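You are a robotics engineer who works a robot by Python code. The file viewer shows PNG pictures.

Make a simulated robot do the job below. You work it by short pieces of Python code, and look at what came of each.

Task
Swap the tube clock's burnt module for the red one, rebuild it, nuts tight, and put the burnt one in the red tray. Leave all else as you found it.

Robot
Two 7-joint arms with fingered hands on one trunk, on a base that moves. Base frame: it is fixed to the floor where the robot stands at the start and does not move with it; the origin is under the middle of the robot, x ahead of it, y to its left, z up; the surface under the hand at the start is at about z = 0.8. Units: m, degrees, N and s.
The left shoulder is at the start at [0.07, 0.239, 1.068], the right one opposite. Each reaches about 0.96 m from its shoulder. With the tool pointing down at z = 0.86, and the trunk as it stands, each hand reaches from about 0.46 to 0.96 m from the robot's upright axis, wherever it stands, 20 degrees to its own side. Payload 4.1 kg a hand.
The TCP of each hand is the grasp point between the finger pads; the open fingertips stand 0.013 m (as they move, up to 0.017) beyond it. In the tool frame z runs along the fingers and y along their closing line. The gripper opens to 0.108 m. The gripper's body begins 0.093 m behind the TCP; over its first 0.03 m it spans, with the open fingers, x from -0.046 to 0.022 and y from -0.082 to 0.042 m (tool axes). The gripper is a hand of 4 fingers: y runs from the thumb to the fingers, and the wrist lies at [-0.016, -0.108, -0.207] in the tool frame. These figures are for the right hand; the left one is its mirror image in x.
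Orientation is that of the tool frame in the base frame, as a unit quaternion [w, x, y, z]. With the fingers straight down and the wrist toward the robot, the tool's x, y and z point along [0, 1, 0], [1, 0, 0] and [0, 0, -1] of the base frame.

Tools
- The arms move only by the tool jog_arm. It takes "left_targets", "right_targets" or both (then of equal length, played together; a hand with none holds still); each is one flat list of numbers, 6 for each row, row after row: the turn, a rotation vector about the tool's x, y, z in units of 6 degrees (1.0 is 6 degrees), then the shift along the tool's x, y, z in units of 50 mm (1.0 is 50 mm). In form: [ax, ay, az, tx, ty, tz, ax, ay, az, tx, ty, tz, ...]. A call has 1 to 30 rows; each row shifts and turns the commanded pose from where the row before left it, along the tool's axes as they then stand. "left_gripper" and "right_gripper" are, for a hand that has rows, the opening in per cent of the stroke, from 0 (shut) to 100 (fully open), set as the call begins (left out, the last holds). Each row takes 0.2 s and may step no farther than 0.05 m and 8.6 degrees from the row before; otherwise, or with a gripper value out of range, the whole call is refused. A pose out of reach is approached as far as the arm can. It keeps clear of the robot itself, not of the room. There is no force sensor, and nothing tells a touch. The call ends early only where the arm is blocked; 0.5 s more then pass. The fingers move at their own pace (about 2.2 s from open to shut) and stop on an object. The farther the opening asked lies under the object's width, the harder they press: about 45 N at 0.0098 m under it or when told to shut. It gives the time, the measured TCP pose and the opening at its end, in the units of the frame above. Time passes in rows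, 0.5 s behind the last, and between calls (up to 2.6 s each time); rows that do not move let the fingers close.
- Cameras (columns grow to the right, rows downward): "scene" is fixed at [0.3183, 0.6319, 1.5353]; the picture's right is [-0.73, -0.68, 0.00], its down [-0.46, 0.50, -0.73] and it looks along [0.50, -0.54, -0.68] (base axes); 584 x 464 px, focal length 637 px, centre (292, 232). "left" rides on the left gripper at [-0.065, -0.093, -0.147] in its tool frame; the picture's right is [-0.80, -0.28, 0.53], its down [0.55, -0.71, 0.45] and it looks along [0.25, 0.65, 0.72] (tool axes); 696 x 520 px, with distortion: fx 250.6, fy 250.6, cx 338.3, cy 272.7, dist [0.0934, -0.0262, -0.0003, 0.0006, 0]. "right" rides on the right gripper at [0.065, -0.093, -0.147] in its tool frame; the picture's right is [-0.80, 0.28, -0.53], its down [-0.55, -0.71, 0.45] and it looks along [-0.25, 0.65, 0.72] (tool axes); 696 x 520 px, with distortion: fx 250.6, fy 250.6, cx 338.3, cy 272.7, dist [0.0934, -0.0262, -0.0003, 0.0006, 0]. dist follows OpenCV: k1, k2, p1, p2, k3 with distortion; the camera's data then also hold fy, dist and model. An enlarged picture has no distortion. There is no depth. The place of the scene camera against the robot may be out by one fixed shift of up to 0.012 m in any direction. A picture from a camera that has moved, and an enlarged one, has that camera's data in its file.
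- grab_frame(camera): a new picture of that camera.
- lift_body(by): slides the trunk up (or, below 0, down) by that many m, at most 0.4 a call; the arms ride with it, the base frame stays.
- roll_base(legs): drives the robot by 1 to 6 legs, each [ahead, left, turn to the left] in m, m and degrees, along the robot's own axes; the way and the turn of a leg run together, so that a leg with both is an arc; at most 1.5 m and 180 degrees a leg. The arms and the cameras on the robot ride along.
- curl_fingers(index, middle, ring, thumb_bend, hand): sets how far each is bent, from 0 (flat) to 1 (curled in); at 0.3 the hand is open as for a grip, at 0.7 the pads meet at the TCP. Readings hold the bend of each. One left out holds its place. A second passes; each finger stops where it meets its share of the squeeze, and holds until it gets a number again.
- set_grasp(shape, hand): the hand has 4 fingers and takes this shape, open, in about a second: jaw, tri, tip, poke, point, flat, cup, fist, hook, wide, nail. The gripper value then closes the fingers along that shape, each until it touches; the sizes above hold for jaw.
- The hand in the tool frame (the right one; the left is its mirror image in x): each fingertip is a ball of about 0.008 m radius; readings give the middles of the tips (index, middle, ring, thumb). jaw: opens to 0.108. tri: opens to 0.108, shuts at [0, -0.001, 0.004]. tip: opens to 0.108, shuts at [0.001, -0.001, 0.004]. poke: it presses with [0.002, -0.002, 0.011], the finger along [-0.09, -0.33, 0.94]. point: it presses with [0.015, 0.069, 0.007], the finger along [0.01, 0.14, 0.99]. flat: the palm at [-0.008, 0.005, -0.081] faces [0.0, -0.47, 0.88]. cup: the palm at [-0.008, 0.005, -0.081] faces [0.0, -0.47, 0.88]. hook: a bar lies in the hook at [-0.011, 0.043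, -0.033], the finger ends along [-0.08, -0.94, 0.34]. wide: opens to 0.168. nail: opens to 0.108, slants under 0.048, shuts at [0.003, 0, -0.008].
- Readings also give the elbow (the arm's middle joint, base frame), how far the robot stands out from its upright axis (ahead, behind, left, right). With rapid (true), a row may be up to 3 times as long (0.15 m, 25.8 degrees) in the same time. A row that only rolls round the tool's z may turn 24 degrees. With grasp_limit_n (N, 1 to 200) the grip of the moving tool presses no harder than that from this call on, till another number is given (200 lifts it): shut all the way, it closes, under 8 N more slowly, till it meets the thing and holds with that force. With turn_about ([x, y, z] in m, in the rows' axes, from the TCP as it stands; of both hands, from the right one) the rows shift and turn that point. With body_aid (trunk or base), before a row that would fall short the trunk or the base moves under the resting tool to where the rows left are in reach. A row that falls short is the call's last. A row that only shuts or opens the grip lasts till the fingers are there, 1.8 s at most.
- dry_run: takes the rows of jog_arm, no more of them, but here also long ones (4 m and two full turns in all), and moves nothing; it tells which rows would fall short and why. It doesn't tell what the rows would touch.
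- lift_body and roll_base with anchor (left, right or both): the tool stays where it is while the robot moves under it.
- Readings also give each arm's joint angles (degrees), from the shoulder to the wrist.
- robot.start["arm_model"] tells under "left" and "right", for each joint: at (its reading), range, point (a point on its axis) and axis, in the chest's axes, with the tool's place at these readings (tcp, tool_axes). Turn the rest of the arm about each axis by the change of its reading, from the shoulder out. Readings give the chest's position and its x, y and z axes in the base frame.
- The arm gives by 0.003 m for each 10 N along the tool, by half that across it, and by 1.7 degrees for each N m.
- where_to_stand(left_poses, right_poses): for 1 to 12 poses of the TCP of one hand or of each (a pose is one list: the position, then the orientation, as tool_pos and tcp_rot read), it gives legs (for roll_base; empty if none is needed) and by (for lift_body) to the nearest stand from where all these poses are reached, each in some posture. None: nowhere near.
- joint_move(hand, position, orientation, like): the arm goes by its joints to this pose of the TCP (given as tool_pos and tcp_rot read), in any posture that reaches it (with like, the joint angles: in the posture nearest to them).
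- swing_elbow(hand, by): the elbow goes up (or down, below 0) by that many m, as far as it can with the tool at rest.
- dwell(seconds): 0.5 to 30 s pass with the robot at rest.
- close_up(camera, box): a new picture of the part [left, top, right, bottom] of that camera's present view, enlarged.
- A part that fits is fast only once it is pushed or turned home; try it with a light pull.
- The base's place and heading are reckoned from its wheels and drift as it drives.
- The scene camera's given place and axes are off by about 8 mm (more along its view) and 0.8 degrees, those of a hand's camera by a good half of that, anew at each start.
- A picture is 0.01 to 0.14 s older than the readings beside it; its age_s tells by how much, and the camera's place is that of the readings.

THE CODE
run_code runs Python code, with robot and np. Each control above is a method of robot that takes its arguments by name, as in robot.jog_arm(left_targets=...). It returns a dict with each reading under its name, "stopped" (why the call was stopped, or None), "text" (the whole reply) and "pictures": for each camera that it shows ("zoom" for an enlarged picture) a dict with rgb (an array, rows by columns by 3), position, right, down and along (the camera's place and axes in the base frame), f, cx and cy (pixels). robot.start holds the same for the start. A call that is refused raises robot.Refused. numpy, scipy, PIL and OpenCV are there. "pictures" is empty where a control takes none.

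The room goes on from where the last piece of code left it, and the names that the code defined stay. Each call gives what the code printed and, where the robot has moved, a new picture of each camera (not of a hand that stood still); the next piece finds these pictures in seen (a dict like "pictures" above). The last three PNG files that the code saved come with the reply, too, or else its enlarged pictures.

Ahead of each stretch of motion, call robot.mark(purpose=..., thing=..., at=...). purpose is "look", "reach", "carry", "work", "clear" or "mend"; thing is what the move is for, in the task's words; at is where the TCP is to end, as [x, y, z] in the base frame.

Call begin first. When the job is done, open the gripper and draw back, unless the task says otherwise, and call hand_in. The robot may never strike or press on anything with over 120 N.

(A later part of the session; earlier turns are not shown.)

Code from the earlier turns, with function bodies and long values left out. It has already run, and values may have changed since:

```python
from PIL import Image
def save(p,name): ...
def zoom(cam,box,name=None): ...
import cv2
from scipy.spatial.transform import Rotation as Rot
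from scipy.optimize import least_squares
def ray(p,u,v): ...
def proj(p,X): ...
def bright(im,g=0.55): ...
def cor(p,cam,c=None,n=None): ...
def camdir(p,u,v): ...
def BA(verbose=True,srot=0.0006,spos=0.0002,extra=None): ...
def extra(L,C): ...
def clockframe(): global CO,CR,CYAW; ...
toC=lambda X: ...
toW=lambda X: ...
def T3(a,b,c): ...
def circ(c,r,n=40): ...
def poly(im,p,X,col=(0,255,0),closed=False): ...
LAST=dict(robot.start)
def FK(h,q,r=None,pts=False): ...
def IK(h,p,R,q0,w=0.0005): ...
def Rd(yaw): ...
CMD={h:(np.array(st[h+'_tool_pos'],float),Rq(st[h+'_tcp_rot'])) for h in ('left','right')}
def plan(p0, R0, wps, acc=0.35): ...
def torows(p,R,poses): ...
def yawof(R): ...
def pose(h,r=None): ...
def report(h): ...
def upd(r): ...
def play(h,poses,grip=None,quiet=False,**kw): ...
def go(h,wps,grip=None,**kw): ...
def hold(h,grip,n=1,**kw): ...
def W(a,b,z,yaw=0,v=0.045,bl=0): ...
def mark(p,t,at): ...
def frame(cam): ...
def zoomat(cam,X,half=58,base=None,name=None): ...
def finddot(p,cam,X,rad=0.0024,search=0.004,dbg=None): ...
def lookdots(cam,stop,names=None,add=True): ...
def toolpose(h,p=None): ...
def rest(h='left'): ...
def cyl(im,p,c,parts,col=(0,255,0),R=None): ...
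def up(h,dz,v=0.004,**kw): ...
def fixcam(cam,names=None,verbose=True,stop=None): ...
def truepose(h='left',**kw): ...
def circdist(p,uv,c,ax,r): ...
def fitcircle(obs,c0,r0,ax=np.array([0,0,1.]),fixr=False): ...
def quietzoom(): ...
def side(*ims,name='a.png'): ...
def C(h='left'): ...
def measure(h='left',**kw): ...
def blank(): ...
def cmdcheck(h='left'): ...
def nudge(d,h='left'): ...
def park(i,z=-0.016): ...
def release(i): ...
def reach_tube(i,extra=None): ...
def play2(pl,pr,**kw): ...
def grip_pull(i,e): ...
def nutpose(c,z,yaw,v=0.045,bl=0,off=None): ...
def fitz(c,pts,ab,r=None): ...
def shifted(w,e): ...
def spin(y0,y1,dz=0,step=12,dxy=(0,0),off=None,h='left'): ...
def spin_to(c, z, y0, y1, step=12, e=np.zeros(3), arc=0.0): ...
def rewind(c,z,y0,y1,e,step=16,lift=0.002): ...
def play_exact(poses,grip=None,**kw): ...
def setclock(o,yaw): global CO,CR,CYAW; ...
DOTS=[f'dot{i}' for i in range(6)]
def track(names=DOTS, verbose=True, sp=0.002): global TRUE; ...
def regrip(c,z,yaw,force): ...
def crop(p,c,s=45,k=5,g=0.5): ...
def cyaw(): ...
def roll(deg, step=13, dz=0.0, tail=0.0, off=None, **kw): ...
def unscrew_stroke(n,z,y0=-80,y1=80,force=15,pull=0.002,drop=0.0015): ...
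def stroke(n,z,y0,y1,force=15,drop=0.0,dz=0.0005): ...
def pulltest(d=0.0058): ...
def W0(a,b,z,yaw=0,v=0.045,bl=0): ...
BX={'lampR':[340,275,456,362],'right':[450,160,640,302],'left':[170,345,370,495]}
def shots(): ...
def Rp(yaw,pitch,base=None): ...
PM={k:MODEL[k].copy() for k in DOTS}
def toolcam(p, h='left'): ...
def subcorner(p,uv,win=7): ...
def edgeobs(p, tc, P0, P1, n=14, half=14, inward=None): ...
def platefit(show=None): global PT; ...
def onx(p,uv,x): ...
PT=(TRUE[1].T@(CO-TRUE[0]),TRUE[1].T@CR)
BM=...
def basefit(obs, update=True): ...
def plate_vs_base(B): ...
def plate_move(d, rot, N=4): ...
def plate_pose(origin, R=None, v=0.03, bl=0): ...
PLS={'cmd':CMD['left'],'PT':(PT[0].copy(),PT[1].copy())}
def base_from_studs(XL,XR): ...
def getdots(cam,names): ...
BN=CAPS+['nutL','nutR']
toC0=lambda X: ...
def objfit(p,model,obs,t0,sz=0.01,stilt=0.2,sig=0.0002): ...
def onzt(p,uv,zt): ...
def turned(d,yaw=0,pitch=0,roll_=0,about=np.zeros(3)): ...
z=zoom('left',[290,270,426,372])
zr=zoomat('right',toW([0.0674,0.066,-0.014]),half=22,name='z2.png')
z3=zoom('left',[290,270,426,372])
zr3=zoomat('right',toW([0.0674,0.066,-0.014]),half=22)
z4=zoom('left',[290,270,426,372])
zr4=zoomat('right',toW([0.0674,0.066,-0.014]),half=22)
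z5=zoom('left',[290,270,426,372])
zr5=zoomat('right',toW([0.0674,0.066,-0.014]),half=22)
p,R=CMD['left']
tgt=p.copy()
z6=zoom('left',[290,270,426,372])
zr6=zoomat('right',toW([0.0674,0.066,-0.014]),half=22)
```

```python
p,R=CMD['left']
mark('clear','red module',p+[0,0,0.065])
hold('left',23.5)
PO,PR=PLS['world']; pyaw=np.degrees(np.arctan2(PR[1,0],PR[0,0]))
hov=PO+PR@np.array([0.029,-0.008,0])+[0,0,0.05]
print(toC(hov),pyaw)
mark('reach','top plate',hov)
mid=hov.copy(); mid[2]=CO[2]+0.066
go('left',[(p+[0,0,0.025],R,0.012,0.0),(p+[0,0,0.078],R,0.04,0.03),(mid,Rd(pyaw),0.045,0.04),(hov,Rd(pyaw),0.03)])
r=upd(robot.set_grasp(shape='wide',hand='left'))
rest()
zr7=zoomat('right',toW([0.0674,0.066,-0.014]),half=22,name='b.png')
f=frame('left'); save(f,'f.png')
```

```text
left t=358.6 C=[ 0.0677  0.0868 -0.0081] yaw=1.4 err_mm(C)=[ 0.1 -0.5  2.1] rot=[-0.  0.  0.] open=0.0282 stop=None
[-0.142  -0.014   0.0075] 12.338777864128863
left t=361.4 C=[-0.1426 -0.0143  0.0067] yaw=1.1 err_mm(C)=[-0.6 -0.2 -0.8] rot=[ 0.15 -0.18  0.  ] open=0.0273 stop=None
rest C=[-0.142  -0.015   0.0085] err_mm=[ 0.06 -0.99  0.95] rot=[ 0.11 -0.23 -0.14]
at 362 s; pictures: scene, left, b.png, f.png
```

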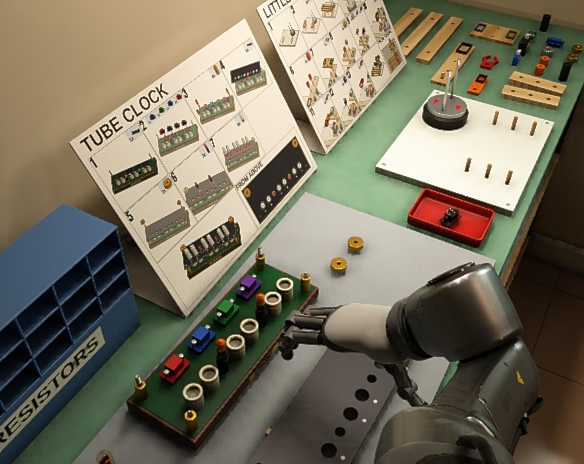

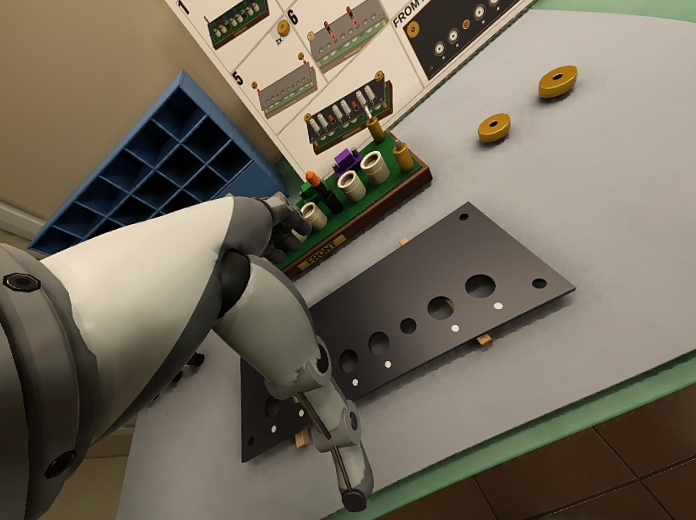

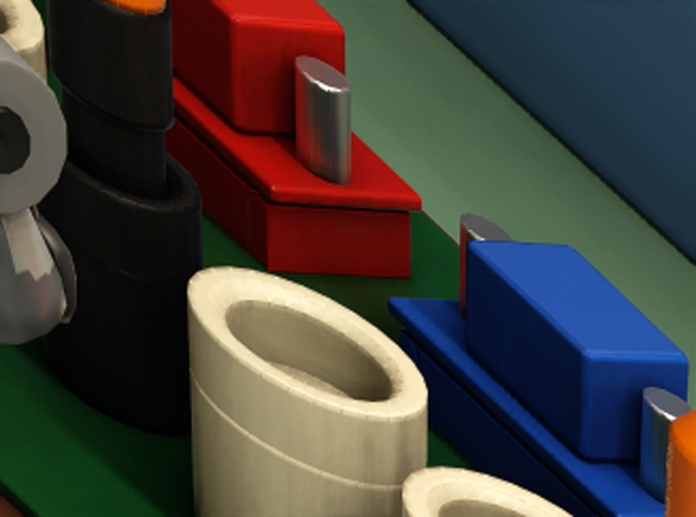

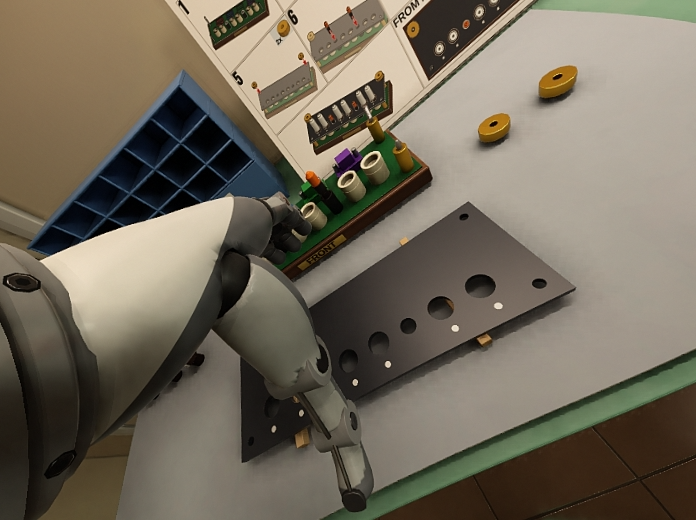

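```python
tp,tR=toolpose('left')
PT=(tR.T@(PO-tp),tR.T@PR)
def platedots():
    global PT
    base=frame('left'); tb=toolcam(base); t0,R0=PT; ob=[]
    for n in DOTS:
        X=t0+R0@PM[n]; uv=proj(tb,X)
        if not(10<uv[0]<686 and 10<uv[1]<510): continue
        u=np.clip(uv[0],58,638); v=np.clip(uv[1],44,476); p=zoom('left',[u-58,v-43.3,u+58,v+43.3]); tp,tR=toolpose('left',base)
        b=finddot(p,'left',tp+tR@X,search=0.005)
        if b is not None: ob.append((toolcam(p),n,b[0]))
    def f(x):
        RR=R0@Rot.from_rotvec(x[3:]).as_matrix(); tt=t0+x[:3]; rs=[]
        for tc,n,uv in ob:
            o,d=ray(tc,*uv); rs.append(np.cross(tt+RR@PM[n]-o,d)/0.00008)
        return np.concatenate(rs+[x[:3]/0.005,x[3:5]/0.003,[x[5]/0.05]])
    s=least_squares(f,np.zeros(6),x_scale=0.001,loss='soft_l1',f_scale=2); PT=(t0+s.x[:3],R0@Rot.from_rotvec(s.x[3:]).as_matrix())
    print('dots',len(ob),'res',np.abs(s.fun[:-6]).max().round(1),'dx',(s.x[:3]*1e3).round(1),np.degrees(s.x[3:]).round(2),'TCP in plate frame',(-PT[1].T@PT[0]*1e3).round(1))
    return PT
platedots()
print(LAST['text'] if 'text' in LAST else LAST.keys())
zs=zoom('scene',[110,230,330,450],'a.png')
```

```text
dots 6 res 0.3 dx [ 0.1 -0.2 -1.1] [0.03 0.   0.11] TCP in plate frame [29.4 -9.2 49.9]
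clock: 362.3
left_tool_pos: [0.5603, 0.2428, 0.8728]
left_tcp_rot: [-0.001, 0.627, 0.779, 0.001]
left_opening: 0.1627
left_shape: wide
left_bend: [0.12, 0.18, 0.18, 0.0]
left_fingertips: [[-0.0061, 0.0912, -0.0188], [0.0113, 0.0853, -0.0155], [0.029, 0.0817, -0.0169], [0.0105, -0.0888, -0.0149]]
left_joint angles: [106.0, 74.8, -120.4, 139.7, 43.7, -64.3, 113.5]
left_elbow: [0.3137, 0.5131, 1.2322]
right_tool_pos: [0.4759, -0.3326, 1.062]
right_tcp_rot: [-0.001, 0.56, 0.829, 0.0]
right_opening: 0.1073
right_shape: jaw
right_bend: [0.3, 0.3, 0.3, 0.3]
right_fingertips: [[0.0093, 0.0604, 0.0041], [-0.0103, 0.0624, 0.0036], [-0.0275, 0.062, 0.0], [-0.0081, -0.0619, 0.0015]]
right_joint angles: [63.8, 104.8, -40.6, 116.2, -73.3, 65.8, -166.8]
right_elbow: [0.1315, -0.6, 1.1983]
trunk travel left (down, up): [-0.575, 0.365]
robot x, y, heading: [0.0038, 0.0029, -0.2]
stands out: [0.661, 0.289, 0.592, 0.679]
chest position: [0.003, -0.0009, 1.0684]
chest axes: [[1.0, 0.0, -0.0031], [0.0, 1.0, 0.0006], [0.0031, -0.0006, 1.0]]
at 362 s; pictures: a.png
```

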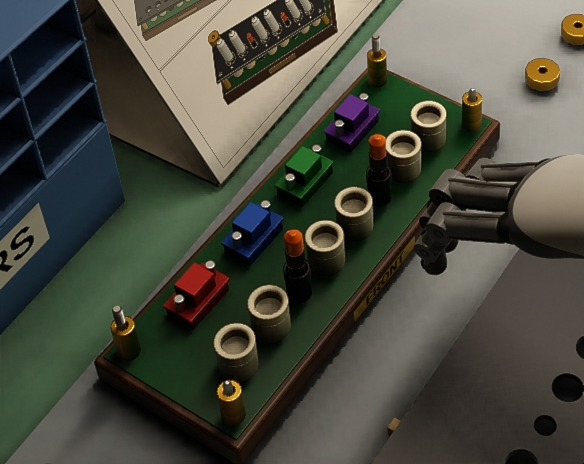

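```python
cur=-PT[1].T@PT[0]; want=np.array([0.031,-0.008,-0.0052])
p,R=CMD['left']; tgt=p+R@PT[1]@(want-cur)
mark('reach','top plate',tgt)
go('left',[(tgt,R,0.02)],grip=81)
tp,tR=rest()
PT=(PT[0]-PT[1]@(want-cur),PT[1]); platedots()
print([l for l in LAST['text'].split('\n') if l.startswith('left_finger') or l.startswith('left_bend')])
zs=zoomat('right',PO+PR@np.array([0.04,0,0]),half=100,name='a.png')
```

```text
left t=363.6 C=[-0.1422 -0.0135 -0.0446] yaw=1.1 err_mm(C)=[-1.7 -0.6  2.9] rot=[ 0.15 -0.18  0.  ] open=0.1378 stop=None
rest C=[-0.14   -0.0135 -0.0443] err_mm=[ 0.54 -0.58  3.21] rot=[ 0.11 -0.21 -0.15]
dots 5 res 0.2 dx [-0.7  0.2  2.8] [-0.02  0.   -0.01] TCP in plate frame [30.8 -7.3 -2.4]
['left_bend: [0.24, 0.23, 0.22, 0.04]', 'left_fingertips: [[-0.0095, 0.074, -0.0045], [0.0098, 0.0751, -0.0041], [0.0269, 0.0768, -0.0088], [0.0093, -0.0748, -0.0037]]']
at 364 s; pictures: scene, left, a.png
```

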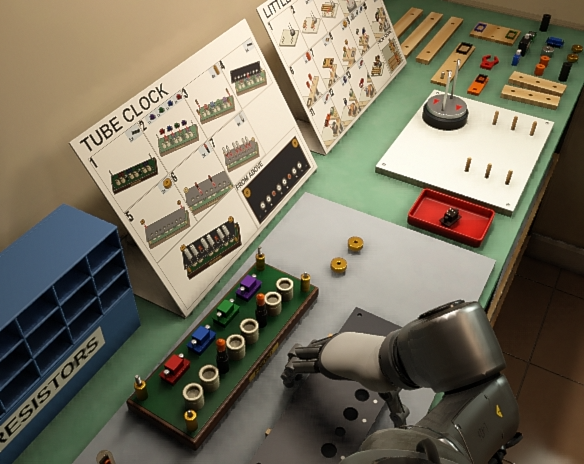

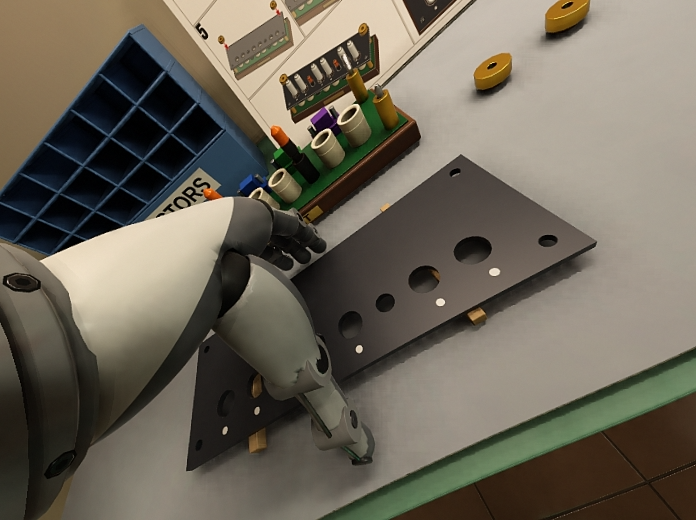

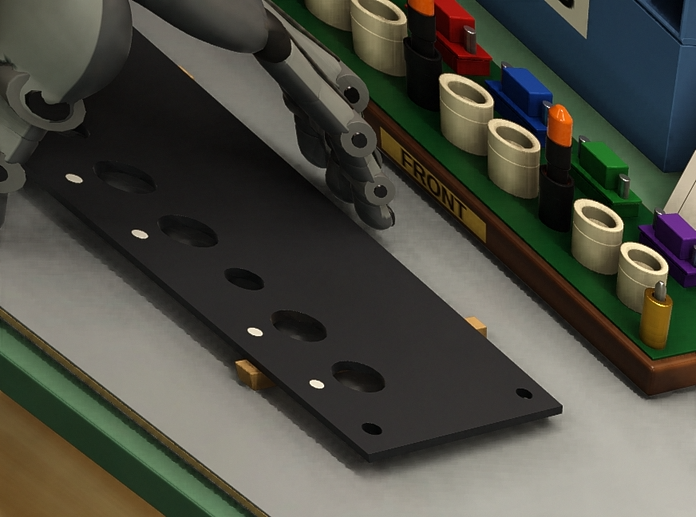

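```python
w=turned([0.0011,0,-0.0023],pitch=1.0)
mark('reach','top plate',w[0])
p0,R0=CMD['left']
go('left',[w+(0.003,)])
hold('left',0,grasp_limit_n=12)
upd(robot.dwell(seconds=0.6))
p1,R1=CMD['left']
PT=(R1.T@(p0+R0@PT[0]-p1),R1.T@R0@PT[1])
rest(); platefit('b.png')
print('TCP in plate',(-PT[1].T@PT[0]*1e3).round(1))
def tips():
    T=np.array(LAST['left_fingertips']); print('tips tool',(T*1e3).round(1).tolist(),'bend',LAST['left_bend']); print('tips in plate',((T-PT[0])@PT[1]*1e3).round(1).tolist())
tips()
zs=zoomat('right',PO+PR@np.array([0.04,0,0]),half=100,name='a.png')
```

```text
left t=364.4 C=[-0.1407 -0.0134 -0.0489] yaw=0.9 err_mm(C)=[-1.3 -0.5  0.9] rot=[ 0.16 -0.12 -0.16] open=0.1353 stop=None
left t=366.5 C=[-0.1382 -0.0127 -0.0454] yaw=1.1 err_mm(C)=[1.1 0.2 4.4] rot=[ 0.34 -0.87 -0.  ] open=0.1118 stop=None
rest C=[-0.1386 -0.0137 -0.0438] err_mm=[ 0.78 -0.76  6.02] rot=[ 0.26 -0.92 -0.12]
plate in hand: dots 3 edge 28 res 0.07/0.5 t=[  7.2 -37.1  -2.7] | at CMD: origin [-176.6   -6.5  -46.5] rot(a,b,z)=[-0.37  0.72  1.33]
TCP in plate [37.1 -7.3 -2.9]
tips tool [[-8.0, 67.6, 1.0], [10.0, 66.8, 3.0], [27.0, 63.0, 1.1], [7.6, -58.6, 3.1]] bend [0.28, 0.27, 0.3, 0.3]
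tips in plate [[104.6, -15.6, -4.3], [103.9, 2.4, -6.2], [100.2, 19.4, -4.1], [-21.5, 0.6, -5.7]]
at 367 s; pictures: scene, left, b.png, a.png
```

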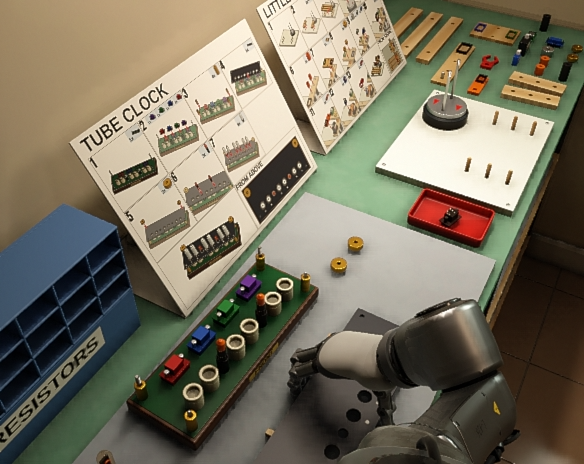

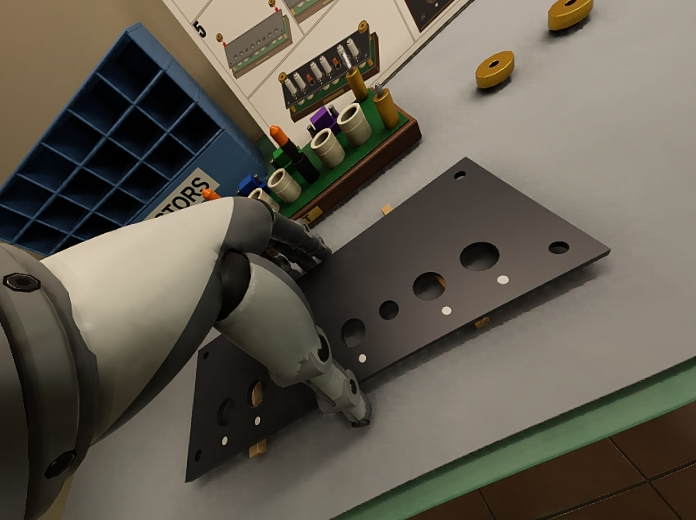

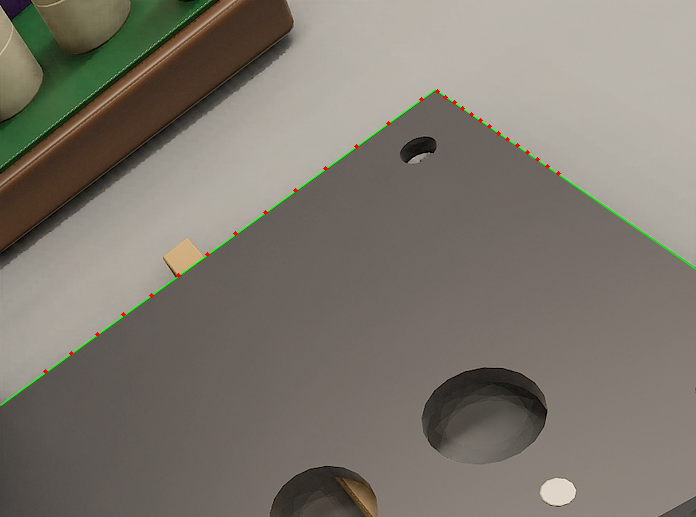

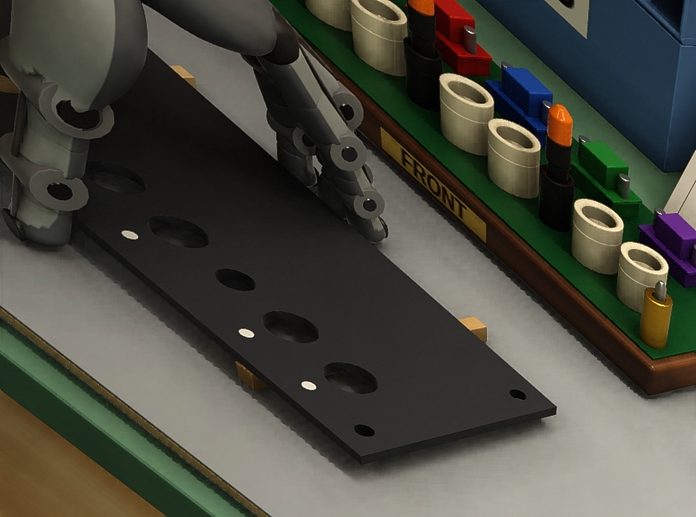

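```python
p,R=CMD['left']; mark('carry','top plate',p+[0,0,0.004])
go('left',[(p+[0,0,0.004],R,0.0012)])
upd(robot.dwell(seconds=0.5))
rest(); platefit()
print('TCP in plate',(-PT[1].T@PT[0]*1e3).round(1), LAST['left_opening']); tips()
zs=zoomat('right',PO+PR@np.array([0.04,0,0]),half=70,name='a.png')
zoom('left',[270,200,420,440],'b.png')
```

```text
left t=368.4 C=[-0.1389 -0.0137 -0.043 ] yaw=1.0 err_mm(C)=[ 0.5 -0.8  2.8] rot=[ 0.12 -0.6  -0.09] open=0.1071 stop=None
rest C=[-0.1378 -0.0138 -0.0426] err_mm=[ 1.64 -0.87  3.29] rot=[ 0.09 -0.65 -0.02]
plate in hand: dots 5 edge 28 res 0.06/0.4 t=[  8.  -38.4   0.1] | at CMD: origin [-177.9   -5.6  -45.3] rot(a,b,z)=[-0.17  0.59  1.19]
TCP in plate [38.3 -8.1 -0.2] 0.1053
tips tool [[-9.1, 61.5, 3.5], [11.1, 59.2, 3.9], [27.3, 61.5, 1.1], [7.3, -56.4, 3.4]] bend [0.29, 0.31, 0.31, 0.31]
tips in plate [[99.8, -17.3, -4.2], [97.5, 2.9, -4.5], [99.9, 19.1, -1.6], [-18.1, -0.6, -3.2]]
at 369 s; pictures: scene, left, a.png, b.png
```

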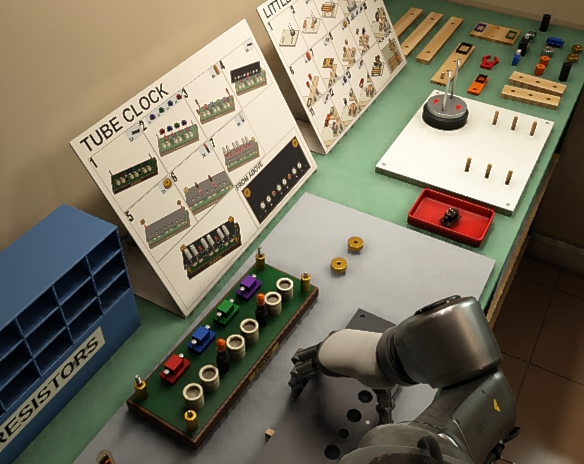

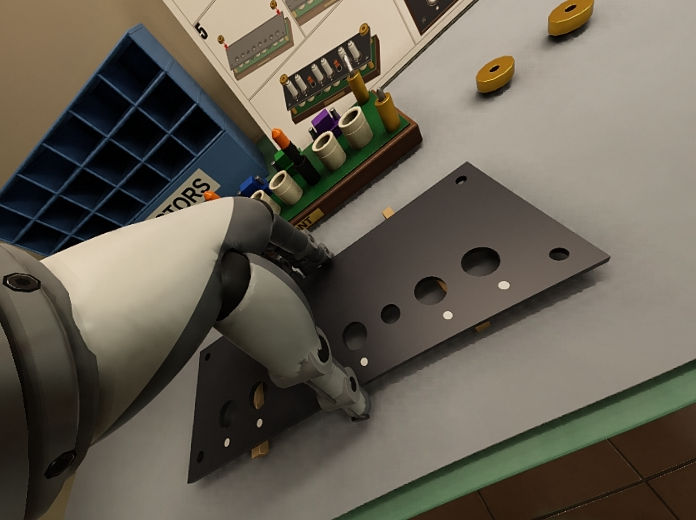

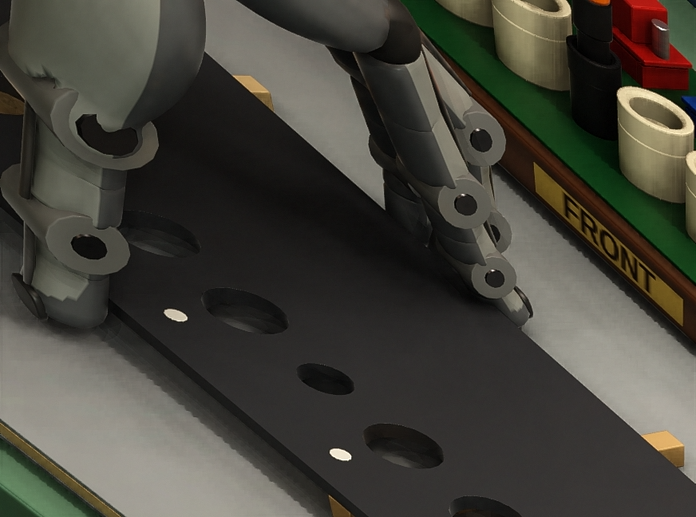

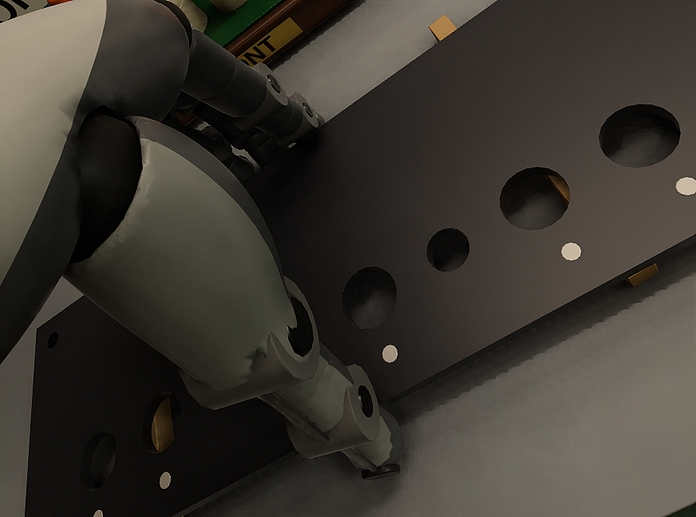

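```python
p,R=CMD['left']; mark('carry','top plate',p+[0,0,0.012])
go('left',[(p+[0,0,0.012],R,0.003)])
rest(); platefit()
print('TCP in plate',(-PT[1].T@PT[0]*1e3).round(1), LAST['left_opening']); tips()
zs=zoomat('right',PO+PR@np.array([0.04,0,0]),half=70,name='a.png')
```

```text
left t=370.2 C=[-0.1395 -0.0127 -0.033 ] yaw=0.9 err_mm(C)=[-0.1  0.2  0.8] rot=[ 0.16 -0.12 -0.16] open=0.1052 stop=None
rest C=[-0.1387 -0.0147 -0.031 ] err_mm=[ 0.65 -1.73  2.85] rot=[ 0.13 -0.15 -0.09]
plate in hand: dots 5 edge 28 res 0.05/0.3 t=[  7.9 -38.3   0.2] | at CMD: origin [-177.8   -5.7  -33.3] rot(a,b,z)=[1.5  0.65 1.13]
TCP in plate [38.2 -7.9  0.1] 0.1052
tips tool [[-9.1, 61.5, 3.5], [9.9, 60.8, 3.6], [27.3, 60.9, 0.0], [7.3, -56.4, 3.4]] bend [0.3, 0.31, 0.31, 0.31]
tips in plate [[99.7, -17.2, -3.5], [99.0, 1.8, -4.1], [99.2, 19.3, -1.0], [-18.2, -0.6, -3.1]]
at 370 s; pictures: scene, left, a.png
```

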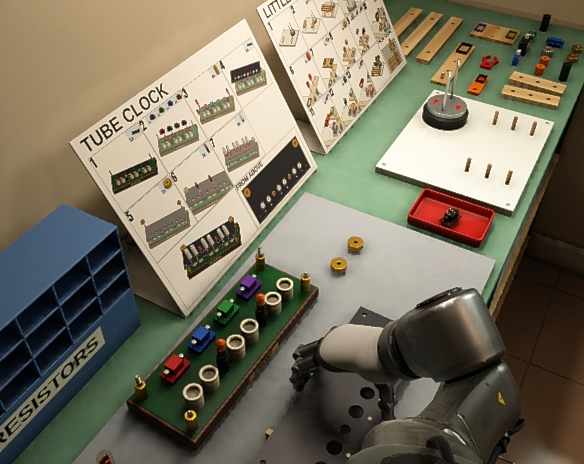

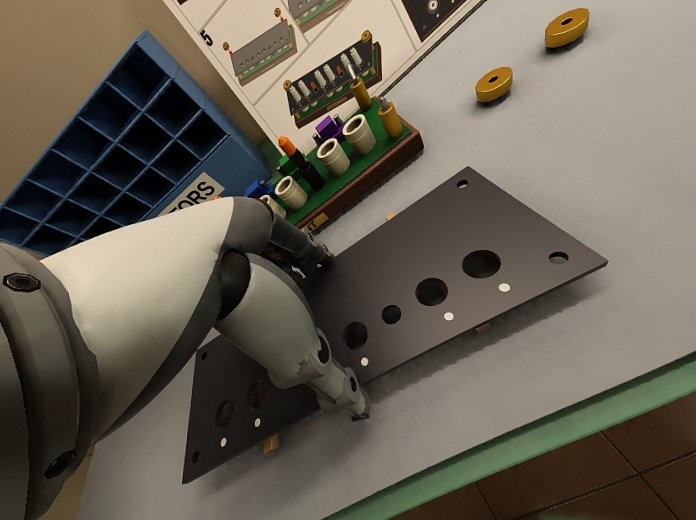

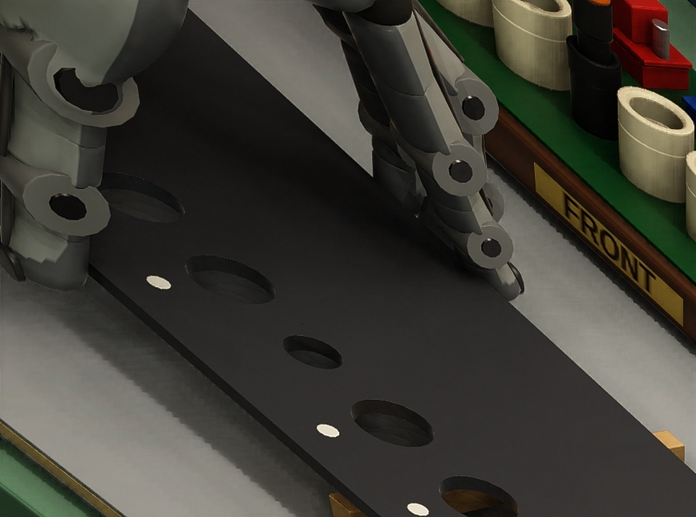

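```python
print(BX)
o0=toC(CMD['left'][0]+CMD['left'][1]@PT[0])
w1=plate_pose(toW([o0[0]+0.015,o0[1],0.054]),v=0.02,bl=0.045)
w2=plate_pose(toW([-0.0005,0.001,0.052]),v=0.03,bl=0.01)
w3=plate_pose(toW([-0.0005,0.001,0.041]),v=0.01)
mark('carry','top plate',w3[0])
poses=plan(*CMD['left'],[w1,w2,w3],acc=0.15)
for p,R in poses: print(toC(p+R@PT[0]).round(3),end=' ')
```

```text
{'lampR': [340, 275, 456, 362], 'right': [450, 160, 640, 302], 'left': [170, 345, 370, 495]}
[-0.176 -0.006 -0.025] [-0.174 -0.006 -0.009] [-0.17  -0.006  0.009] [-0.164 -0.006  0.03 ] [-0.144 -0.005  0.049] [-0.117 -0.004  0.053] [-0.088 -0.003  0.053] [-0.06  -0.001  0.053] [-0.033 -0.     0.052] [-0.013  0.     0.052] [-0.001  0.001  0.048] [-0.001  0.001  0.041]
at 370 s; pictures: none, as the robot has not moved
```

```python
poses=plan(*CMD['left'],[w1[:2]+(0.014,0.045),w2[:2]+(0.024,0.01),w3],acc=0.1)
play('left',poses)
rest(); platefit()
print('TCP in plate',(-PT[1].T@PT[0]*1e3).round(1), LAST['left_opening']); tips()
S=shots()
def showbase(S,B=None,names=None):
    ims=[]
    for k,p in S.items():
        tp,tR=toolpose('left',p); t,R=B if B is not None else (tR.T@(CO-tp),tR.T@CR); tc=toolcam(p); im=bright(p['rgb']).copy()
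        for n,X in BM.items():
            uv=proj(tc,t+R@X)
            if 0<uv[0]<im.shape[1] and 0<uv[1]<im.shape[0]:
                cv2.drawMarker(im,(int(round(uv[0])),int(round(uv[1]))),(0,255,255),cv2.MARKER_CROSS,7,1); print(k,n,uv.round(0))
        Image.fromarray(im).save(k+'.png')
showbase(S)
```

```text
left t=373.9 C=[ 0.0369 -0.0093  0.0452] yaw=0.0 err_mm(C)=[-0.8 -2.3  4.1] rot=[ 0.38 -0.09  0.09] open=0.1048 stop=None
rest C=[ 0.0383 -0.01    0.0453] err_mm=[ 0.54 -3.1   4.14] rot=[ 0.37 -0.13  0.02]
plate in hand: dots 5 edge 26 res 0.17/4.6 t=[  7.9 -37.8   1. ] | at CMD: origin [-0.   1.  40.1] rot(a,b,z)=[-1.41 -0.63  0.03]
TCP in plate [37.8 -7.9  0.4] 0.1048
tips tool [[-8.9, 61.6, 2.5], [9.9, 60.8, 3.6], [27.3, 61.8, 1.1], [6.9, -55.5, 3.9]] bend [0.3, 0.31, 0.3, 0.32]
tips in plate [[99.3, -16.9, -3.2], [98.5, 1.9, -4.3], [99.6, 19.3, -1.8], [-17.8, -0.9, -2.6]]
lampR lamp2 [342. 290.]
right studR [ 85. 190.]
right pinR [372. 482.]
left studL [207.  71.]
left pinL [247. 378.]
left lamp1 [440. 135.]
left pcbFL [319. 432.]
at 374 s; pictures: scene, left, lampR.png, right.png, left.png
```

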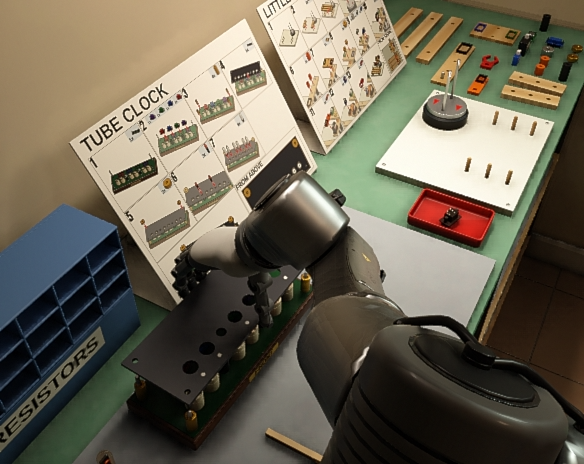

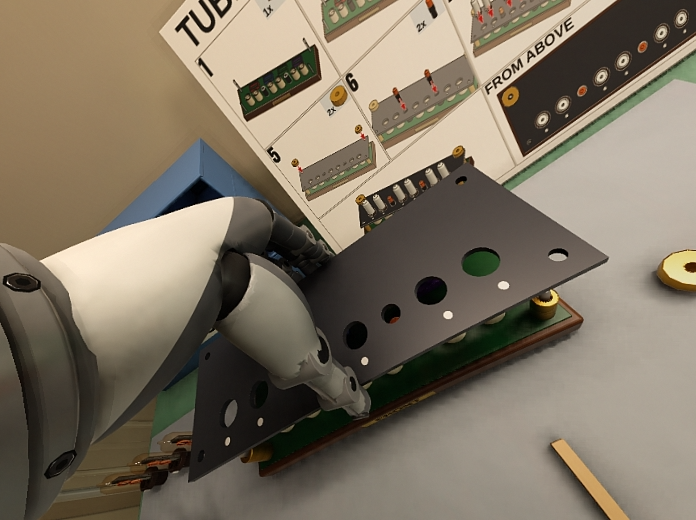

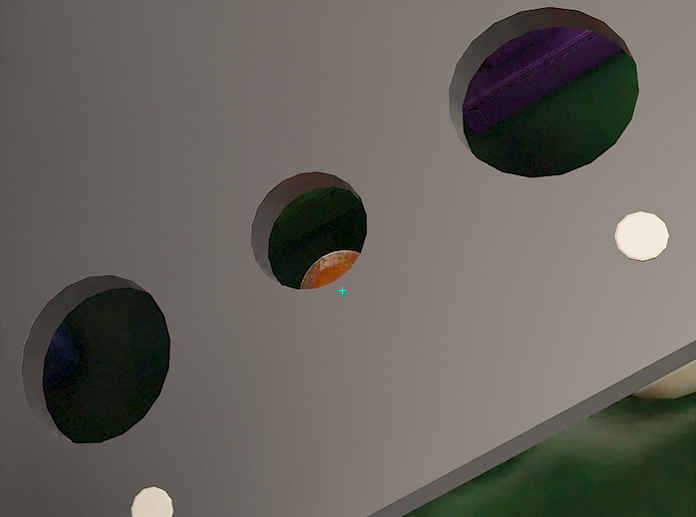

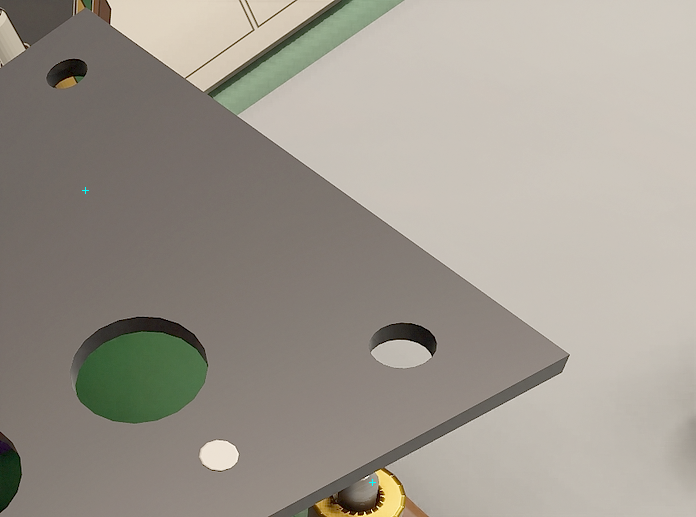

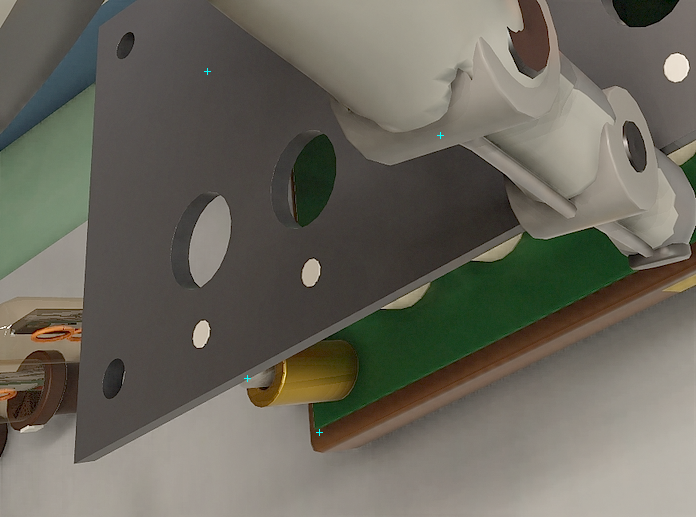

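```python
S2={'R':zoom('left',[490,270,606,357]),'L':zoom('left',[205,410,321,497])}
def showb(S,B=None,extra=True):
    ims=[]
    for k,p in S.items():
        tp,tR=toolpose('left',p); t,R=B if B is not None else (tR.T@(CO-tp),tR.T@CR); tc=toolcam(p); im=bright(p['rgb']).copy()
        for n,X in BM.items():
            uv=proj(tc,t+R@X)
            if 0<uv[0]<im.shape[1] and 0<uv[1]<im.shape[0]:
                cv2.drawMarker(im,(int(round(uv[0])),int(round(uv[1]))),(0,255,255),cv2.MARKER_CROSS,5,1); print(k,n,uv.round(0))
        if extra:
            for s in (1,-1):
                q=proj(tc,t+circ(np.array([0.0006,s*0.1337,-0.005]),0.007)@R.T)
                for uv in q[::2]: cv2.circle(im,(int(round(uv[0])),int(round(uv[1]))),1,(255,0,0),-1)
        Image.fromarray(im).save(k+'.png')
showb(S2)
zr=zoomat('right',toW([0.02,-0.06,0.02]),half=58,name='a.png')
```

```text
R pinR [361. 136.]
R pcbFR [508. 276.]
L pinL [216. 265.]
L pcbFL [342. 360.]
at 374 s; pictures: R.png, L.png, a.png
```

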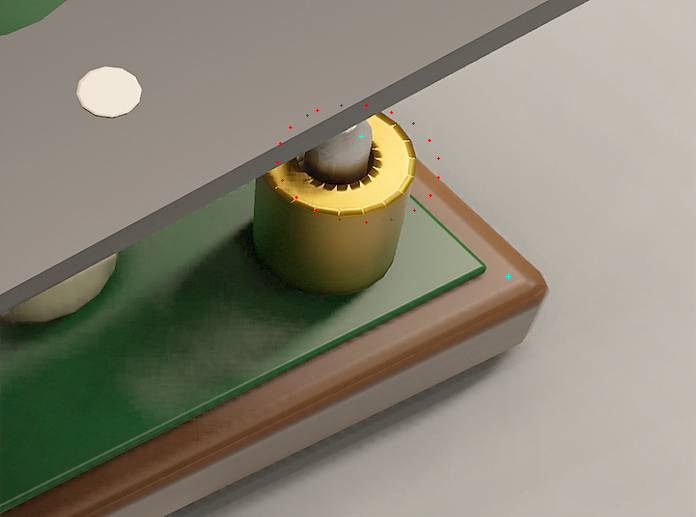

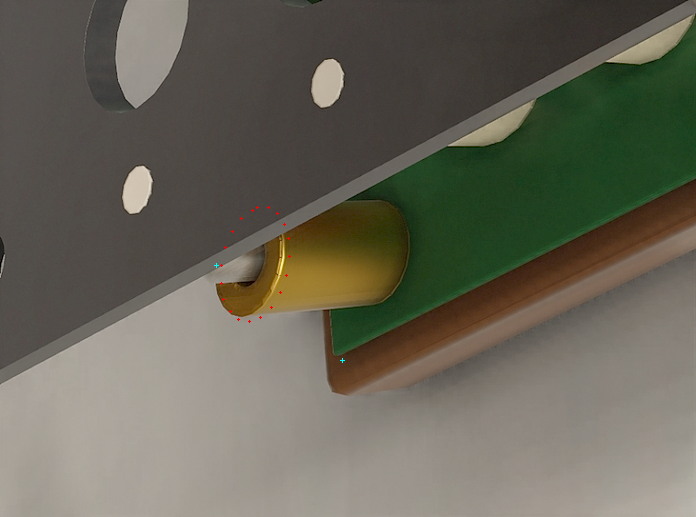

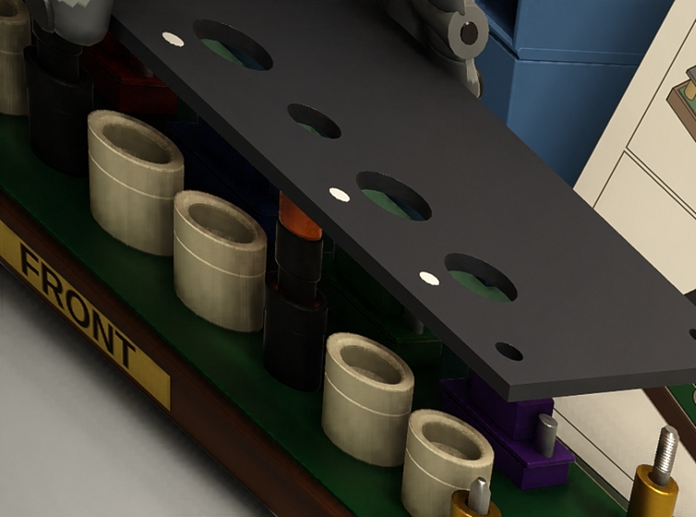

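```python
BM['postR']=np.array([0.0006,-0.1337,-0.005]); BM['postL']=np.array([0.0006,0.1337,-0.005])
B=basefit([(S2['R'],'pcbFR',(486,268)),(S2['L'],'pcbFL',(334,355)),(S2['R'],'postR',(337,160))])
o,RR=plate_vs_base(B)
showb(S2,B)
showbase({'lampR':S['lampR']},B)
```

```text
basefit res [1.2 0.2 1.2] x mm [1.2 1.2 0.2] rot [ 0.02 -0.02  0.09]
plate in base frame: origin mm [-0.7 -3.3 44. ] rot [-1.05 -0.74 -0.04]
   studL hole off mm [-0.5 -3.4] z 39.6;   pinL hole off mm [-0.5 -3.4] z 38.6;   lamp1 hole off mm [-0.6 -3.4] z 40.4;   lamp2 hole off mm [-0.7 -3.4] z 42.1;   pinR hole off mm [-0.7 -3.4] z 43.5;   studR hole off mm [-0.8 -3.4] z 44.5;
R pinR [339. 131.]
R pcbFR [487. 270.]
R postR [335. 157.]
L pinL [208. 261.]
L pcbFL [334. 355.]
L postL [247. 258.]
lampR lamp2 [328. 286.]
at 374 s; pictures: R.png, L.png, lampR.png
```

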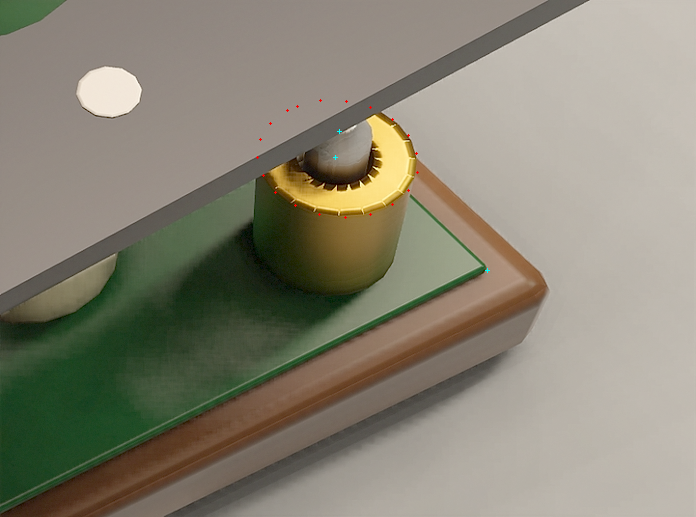

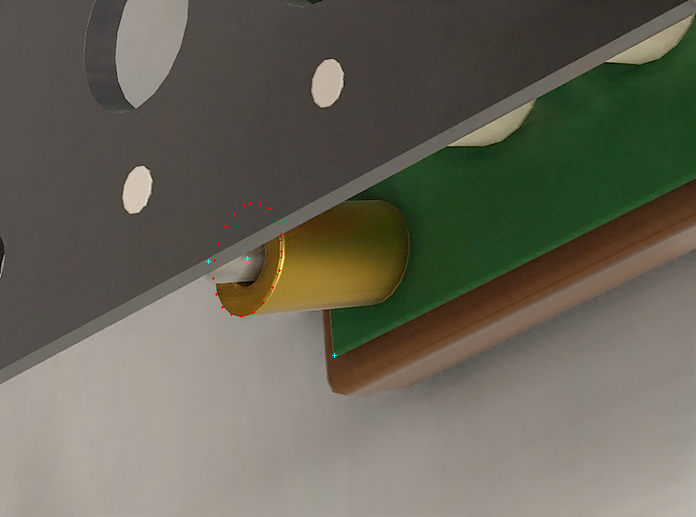

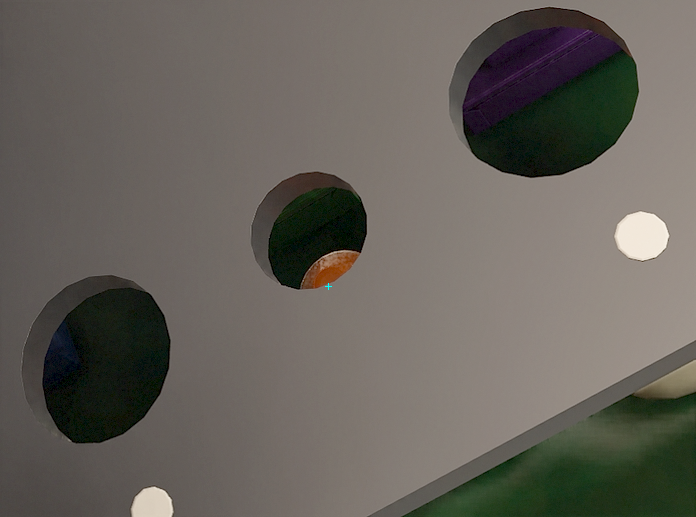

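```python
poses=plate_move([0.0006,0.0034,-0.012],[1.0,0.7,0.0],N=4)
mark('carry','top plate',poses[-1][0])
play('left',poses)
rest(); platefit()
print('TCP in plate',(-PT[1].T@PT[0]*1e3).round(1), LAST['left_opening']); tips()
def snap():
    return {'R':zoom('left',[490,250,606,337]),'L':zoom('left',[195,410,311,497]),'lamp':zoom('left',BX['lampR'])}
S2=snap(); showb(S2)
```

```text
left t=375.2 C=[ 0.0381 -0.0048  0.0309] yaw=0.0 err_mm(C)=[-0.3 -1.2  1.9] rot=[ 0.1  -0.05  0.08] open=0.1048 stop=None
rest C=[ 0.0387 -0.0061  0.0321] err_mm=[ 0.3  -2.49  3.06] rot=[ 0.28 -0.22 -0.01]
plate in hand: dots 5 edge 27 res 0.18/6.9 t=[  7.9 -37.8   1.1] | at CMD: origin [ 0.6  4.3 28.6] rot(a,b,z)=[-0.31 -0.01 -0.01]
TCP in plate [37.8 -7.9  0.4] 0.1048
tips tool [[-8.9, 61.6, 2.5], [9.9, 60.8, 3.6], [27.3, 61.8, 1.1], [6.9, -55.5, 3.9]] bend [0.3, 0.31, 0.3, 0.32]
tips in plate [[99.3, -16.9, -3.2], [98.5, 1.9, -4.4], [99.6, 19.3, -2.0], [-17.8, -1.0, -2.5]]
R pinR [415. 172.]
R pcbFR [568. 324.]
R postR [408. 202.]
L pinL [238. 259.]
L pcbFL [375. 353.]
L postL [279. 256.]
lamp lamp2 [332. 237.]
at 375 s; pictures: scene, left, R.png, L.png, lamp.png
```

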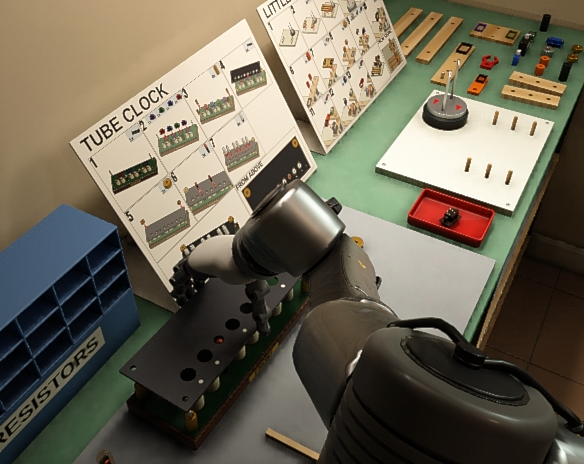

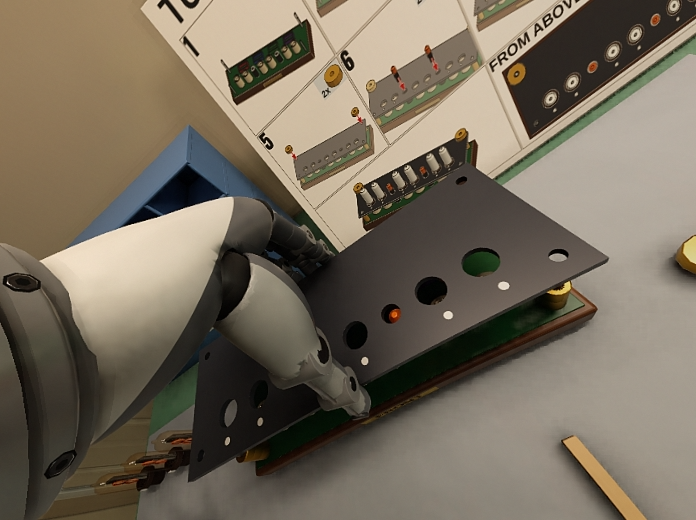

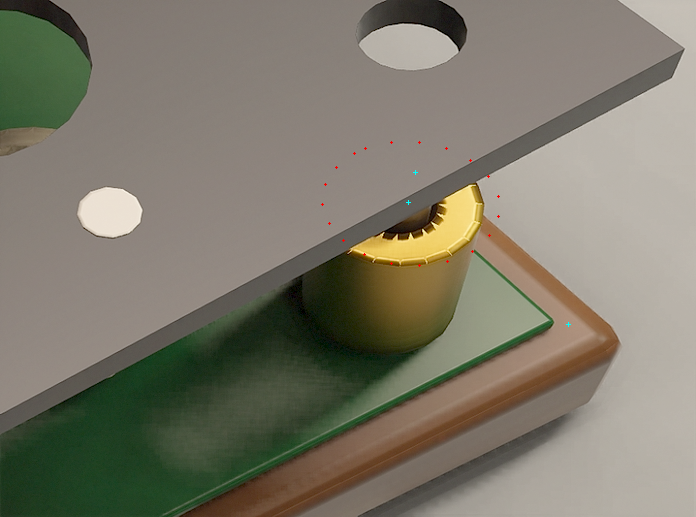

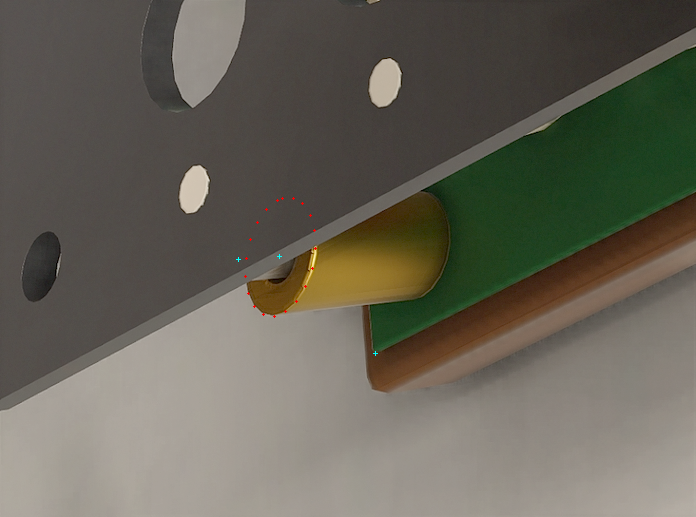

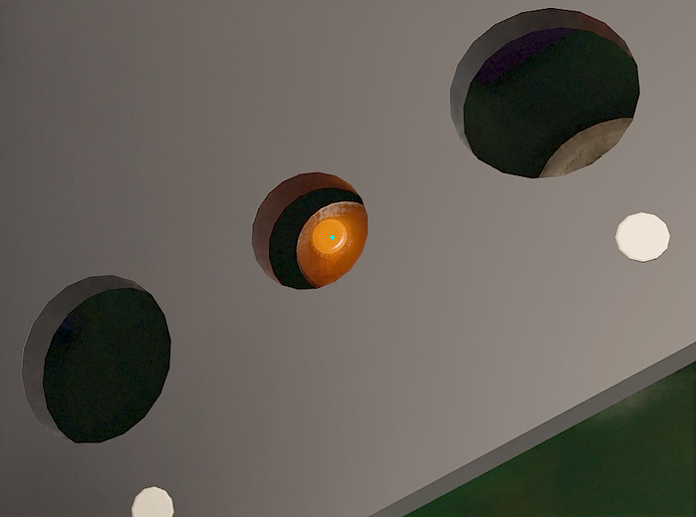

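```python
B=basefit([(S2['R'],'pcbFR',(553,324)),(S2['L'],'pcbFL',(374,352)),(S2['lamp'],'lamp2',(329,236)),(S2['R'],'postR',(397,203))])
o,RR=plate_vs_base(B)
zl=zoomat('scene',toW([0.0186,0.0445,0.03]),half=48,name='a.png')
```

```text
basefit res [0.8 0.1 0.6 0.3] x mm [ 0.5  0.6 -0.6] rot [ 0.08 -0.    0.1 ]
plate in base frame: origin mm [ 0.4  1.3 32.1] rot [-0.11 -0.23 -0.12]
   studL hole off mm [0.7 1.1] z 29.2;   pinL hole off mm [0.7 1.3] z 28.9;   lamp1 hole off mm [0.5 1.3] z 29.1;   lamp2 hole off mm [0.3 1.3] z 29.3;   pinR hole off mm [0.1 1.3] z 29.4;   studR hole off mm [0.1 1.1] z 29.7;
at 375 s; pictures: a.png
```

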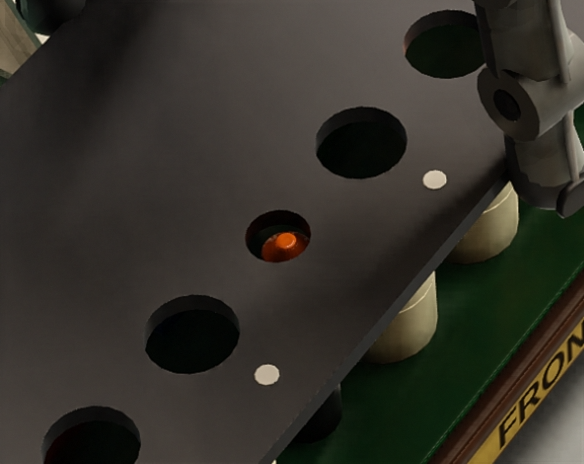

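```python
poses=plate_move([-0.0004,-0.0012,-0.0125],[0.1,0.2,0.1],N=5)
mark('carry','top plate',poses[-1][0])
play('left',poses)
rest(); platefit()
print('TCP in plate',(-PT[1].T@PT[0]*1e3).round(1), LAST['left_opening']); tips()
def snap():
    return {'R':zoom('left',[505,235,621,322]),'L':zoom('left',[185,410,301,497]),'lamp':zoom('left',BX['lampR'])}
S2=snap(); showb(S2)
```

```text
left t=376.7 C=[ 0.0378 -0.0044  0.0189] yaw=0.0 err_mm(C)=[-0.2  0.4  2.4] rot=[ 0.   -0.25 -0.02] open=0.1048 stop=None
rest C=[ 0.0373 -0.0058  0.019 ] err_mm=[-0.66 -1.01  2.48] rot=[ 0.12 -0.47 -0.1 ]
plate in hand: dots 5 edge 27 res 0.10/2.7 t=[  7.8 -37.8   1. ] | at CMD: origin [ 0.2  3.  16.3] rot(a,b,z)=[0.14 0.27 0.09]
TCP in plate [37.8 -7.9  0.4] 0.1048
tips tool [[-8.9, 61.6, 2.5], [9.9, 60.8, 3.6], [27.3, 60.9, 0.3], [6.9, -55.5, 3.9]] bend [0.3, 0.31, 0.31, 0.32]
tips in plate [[99.4, -16.9, -3.1], [98.6, 1.9, -4.3], [98.7, 19.3, -1.2], [-17.7, -0.9, -2.6]]
R pinR [335. 191.]
R pcbFR [497. 359.]
R postR [328. 226.]
L pinL [217. 254.]
L pcbFL [367. 353.]
L postL [262. 251.]
lamp lamp2 [284. 186.]
at 377 s; pictures: scene, left, R.png, L.png, lamp.png
```

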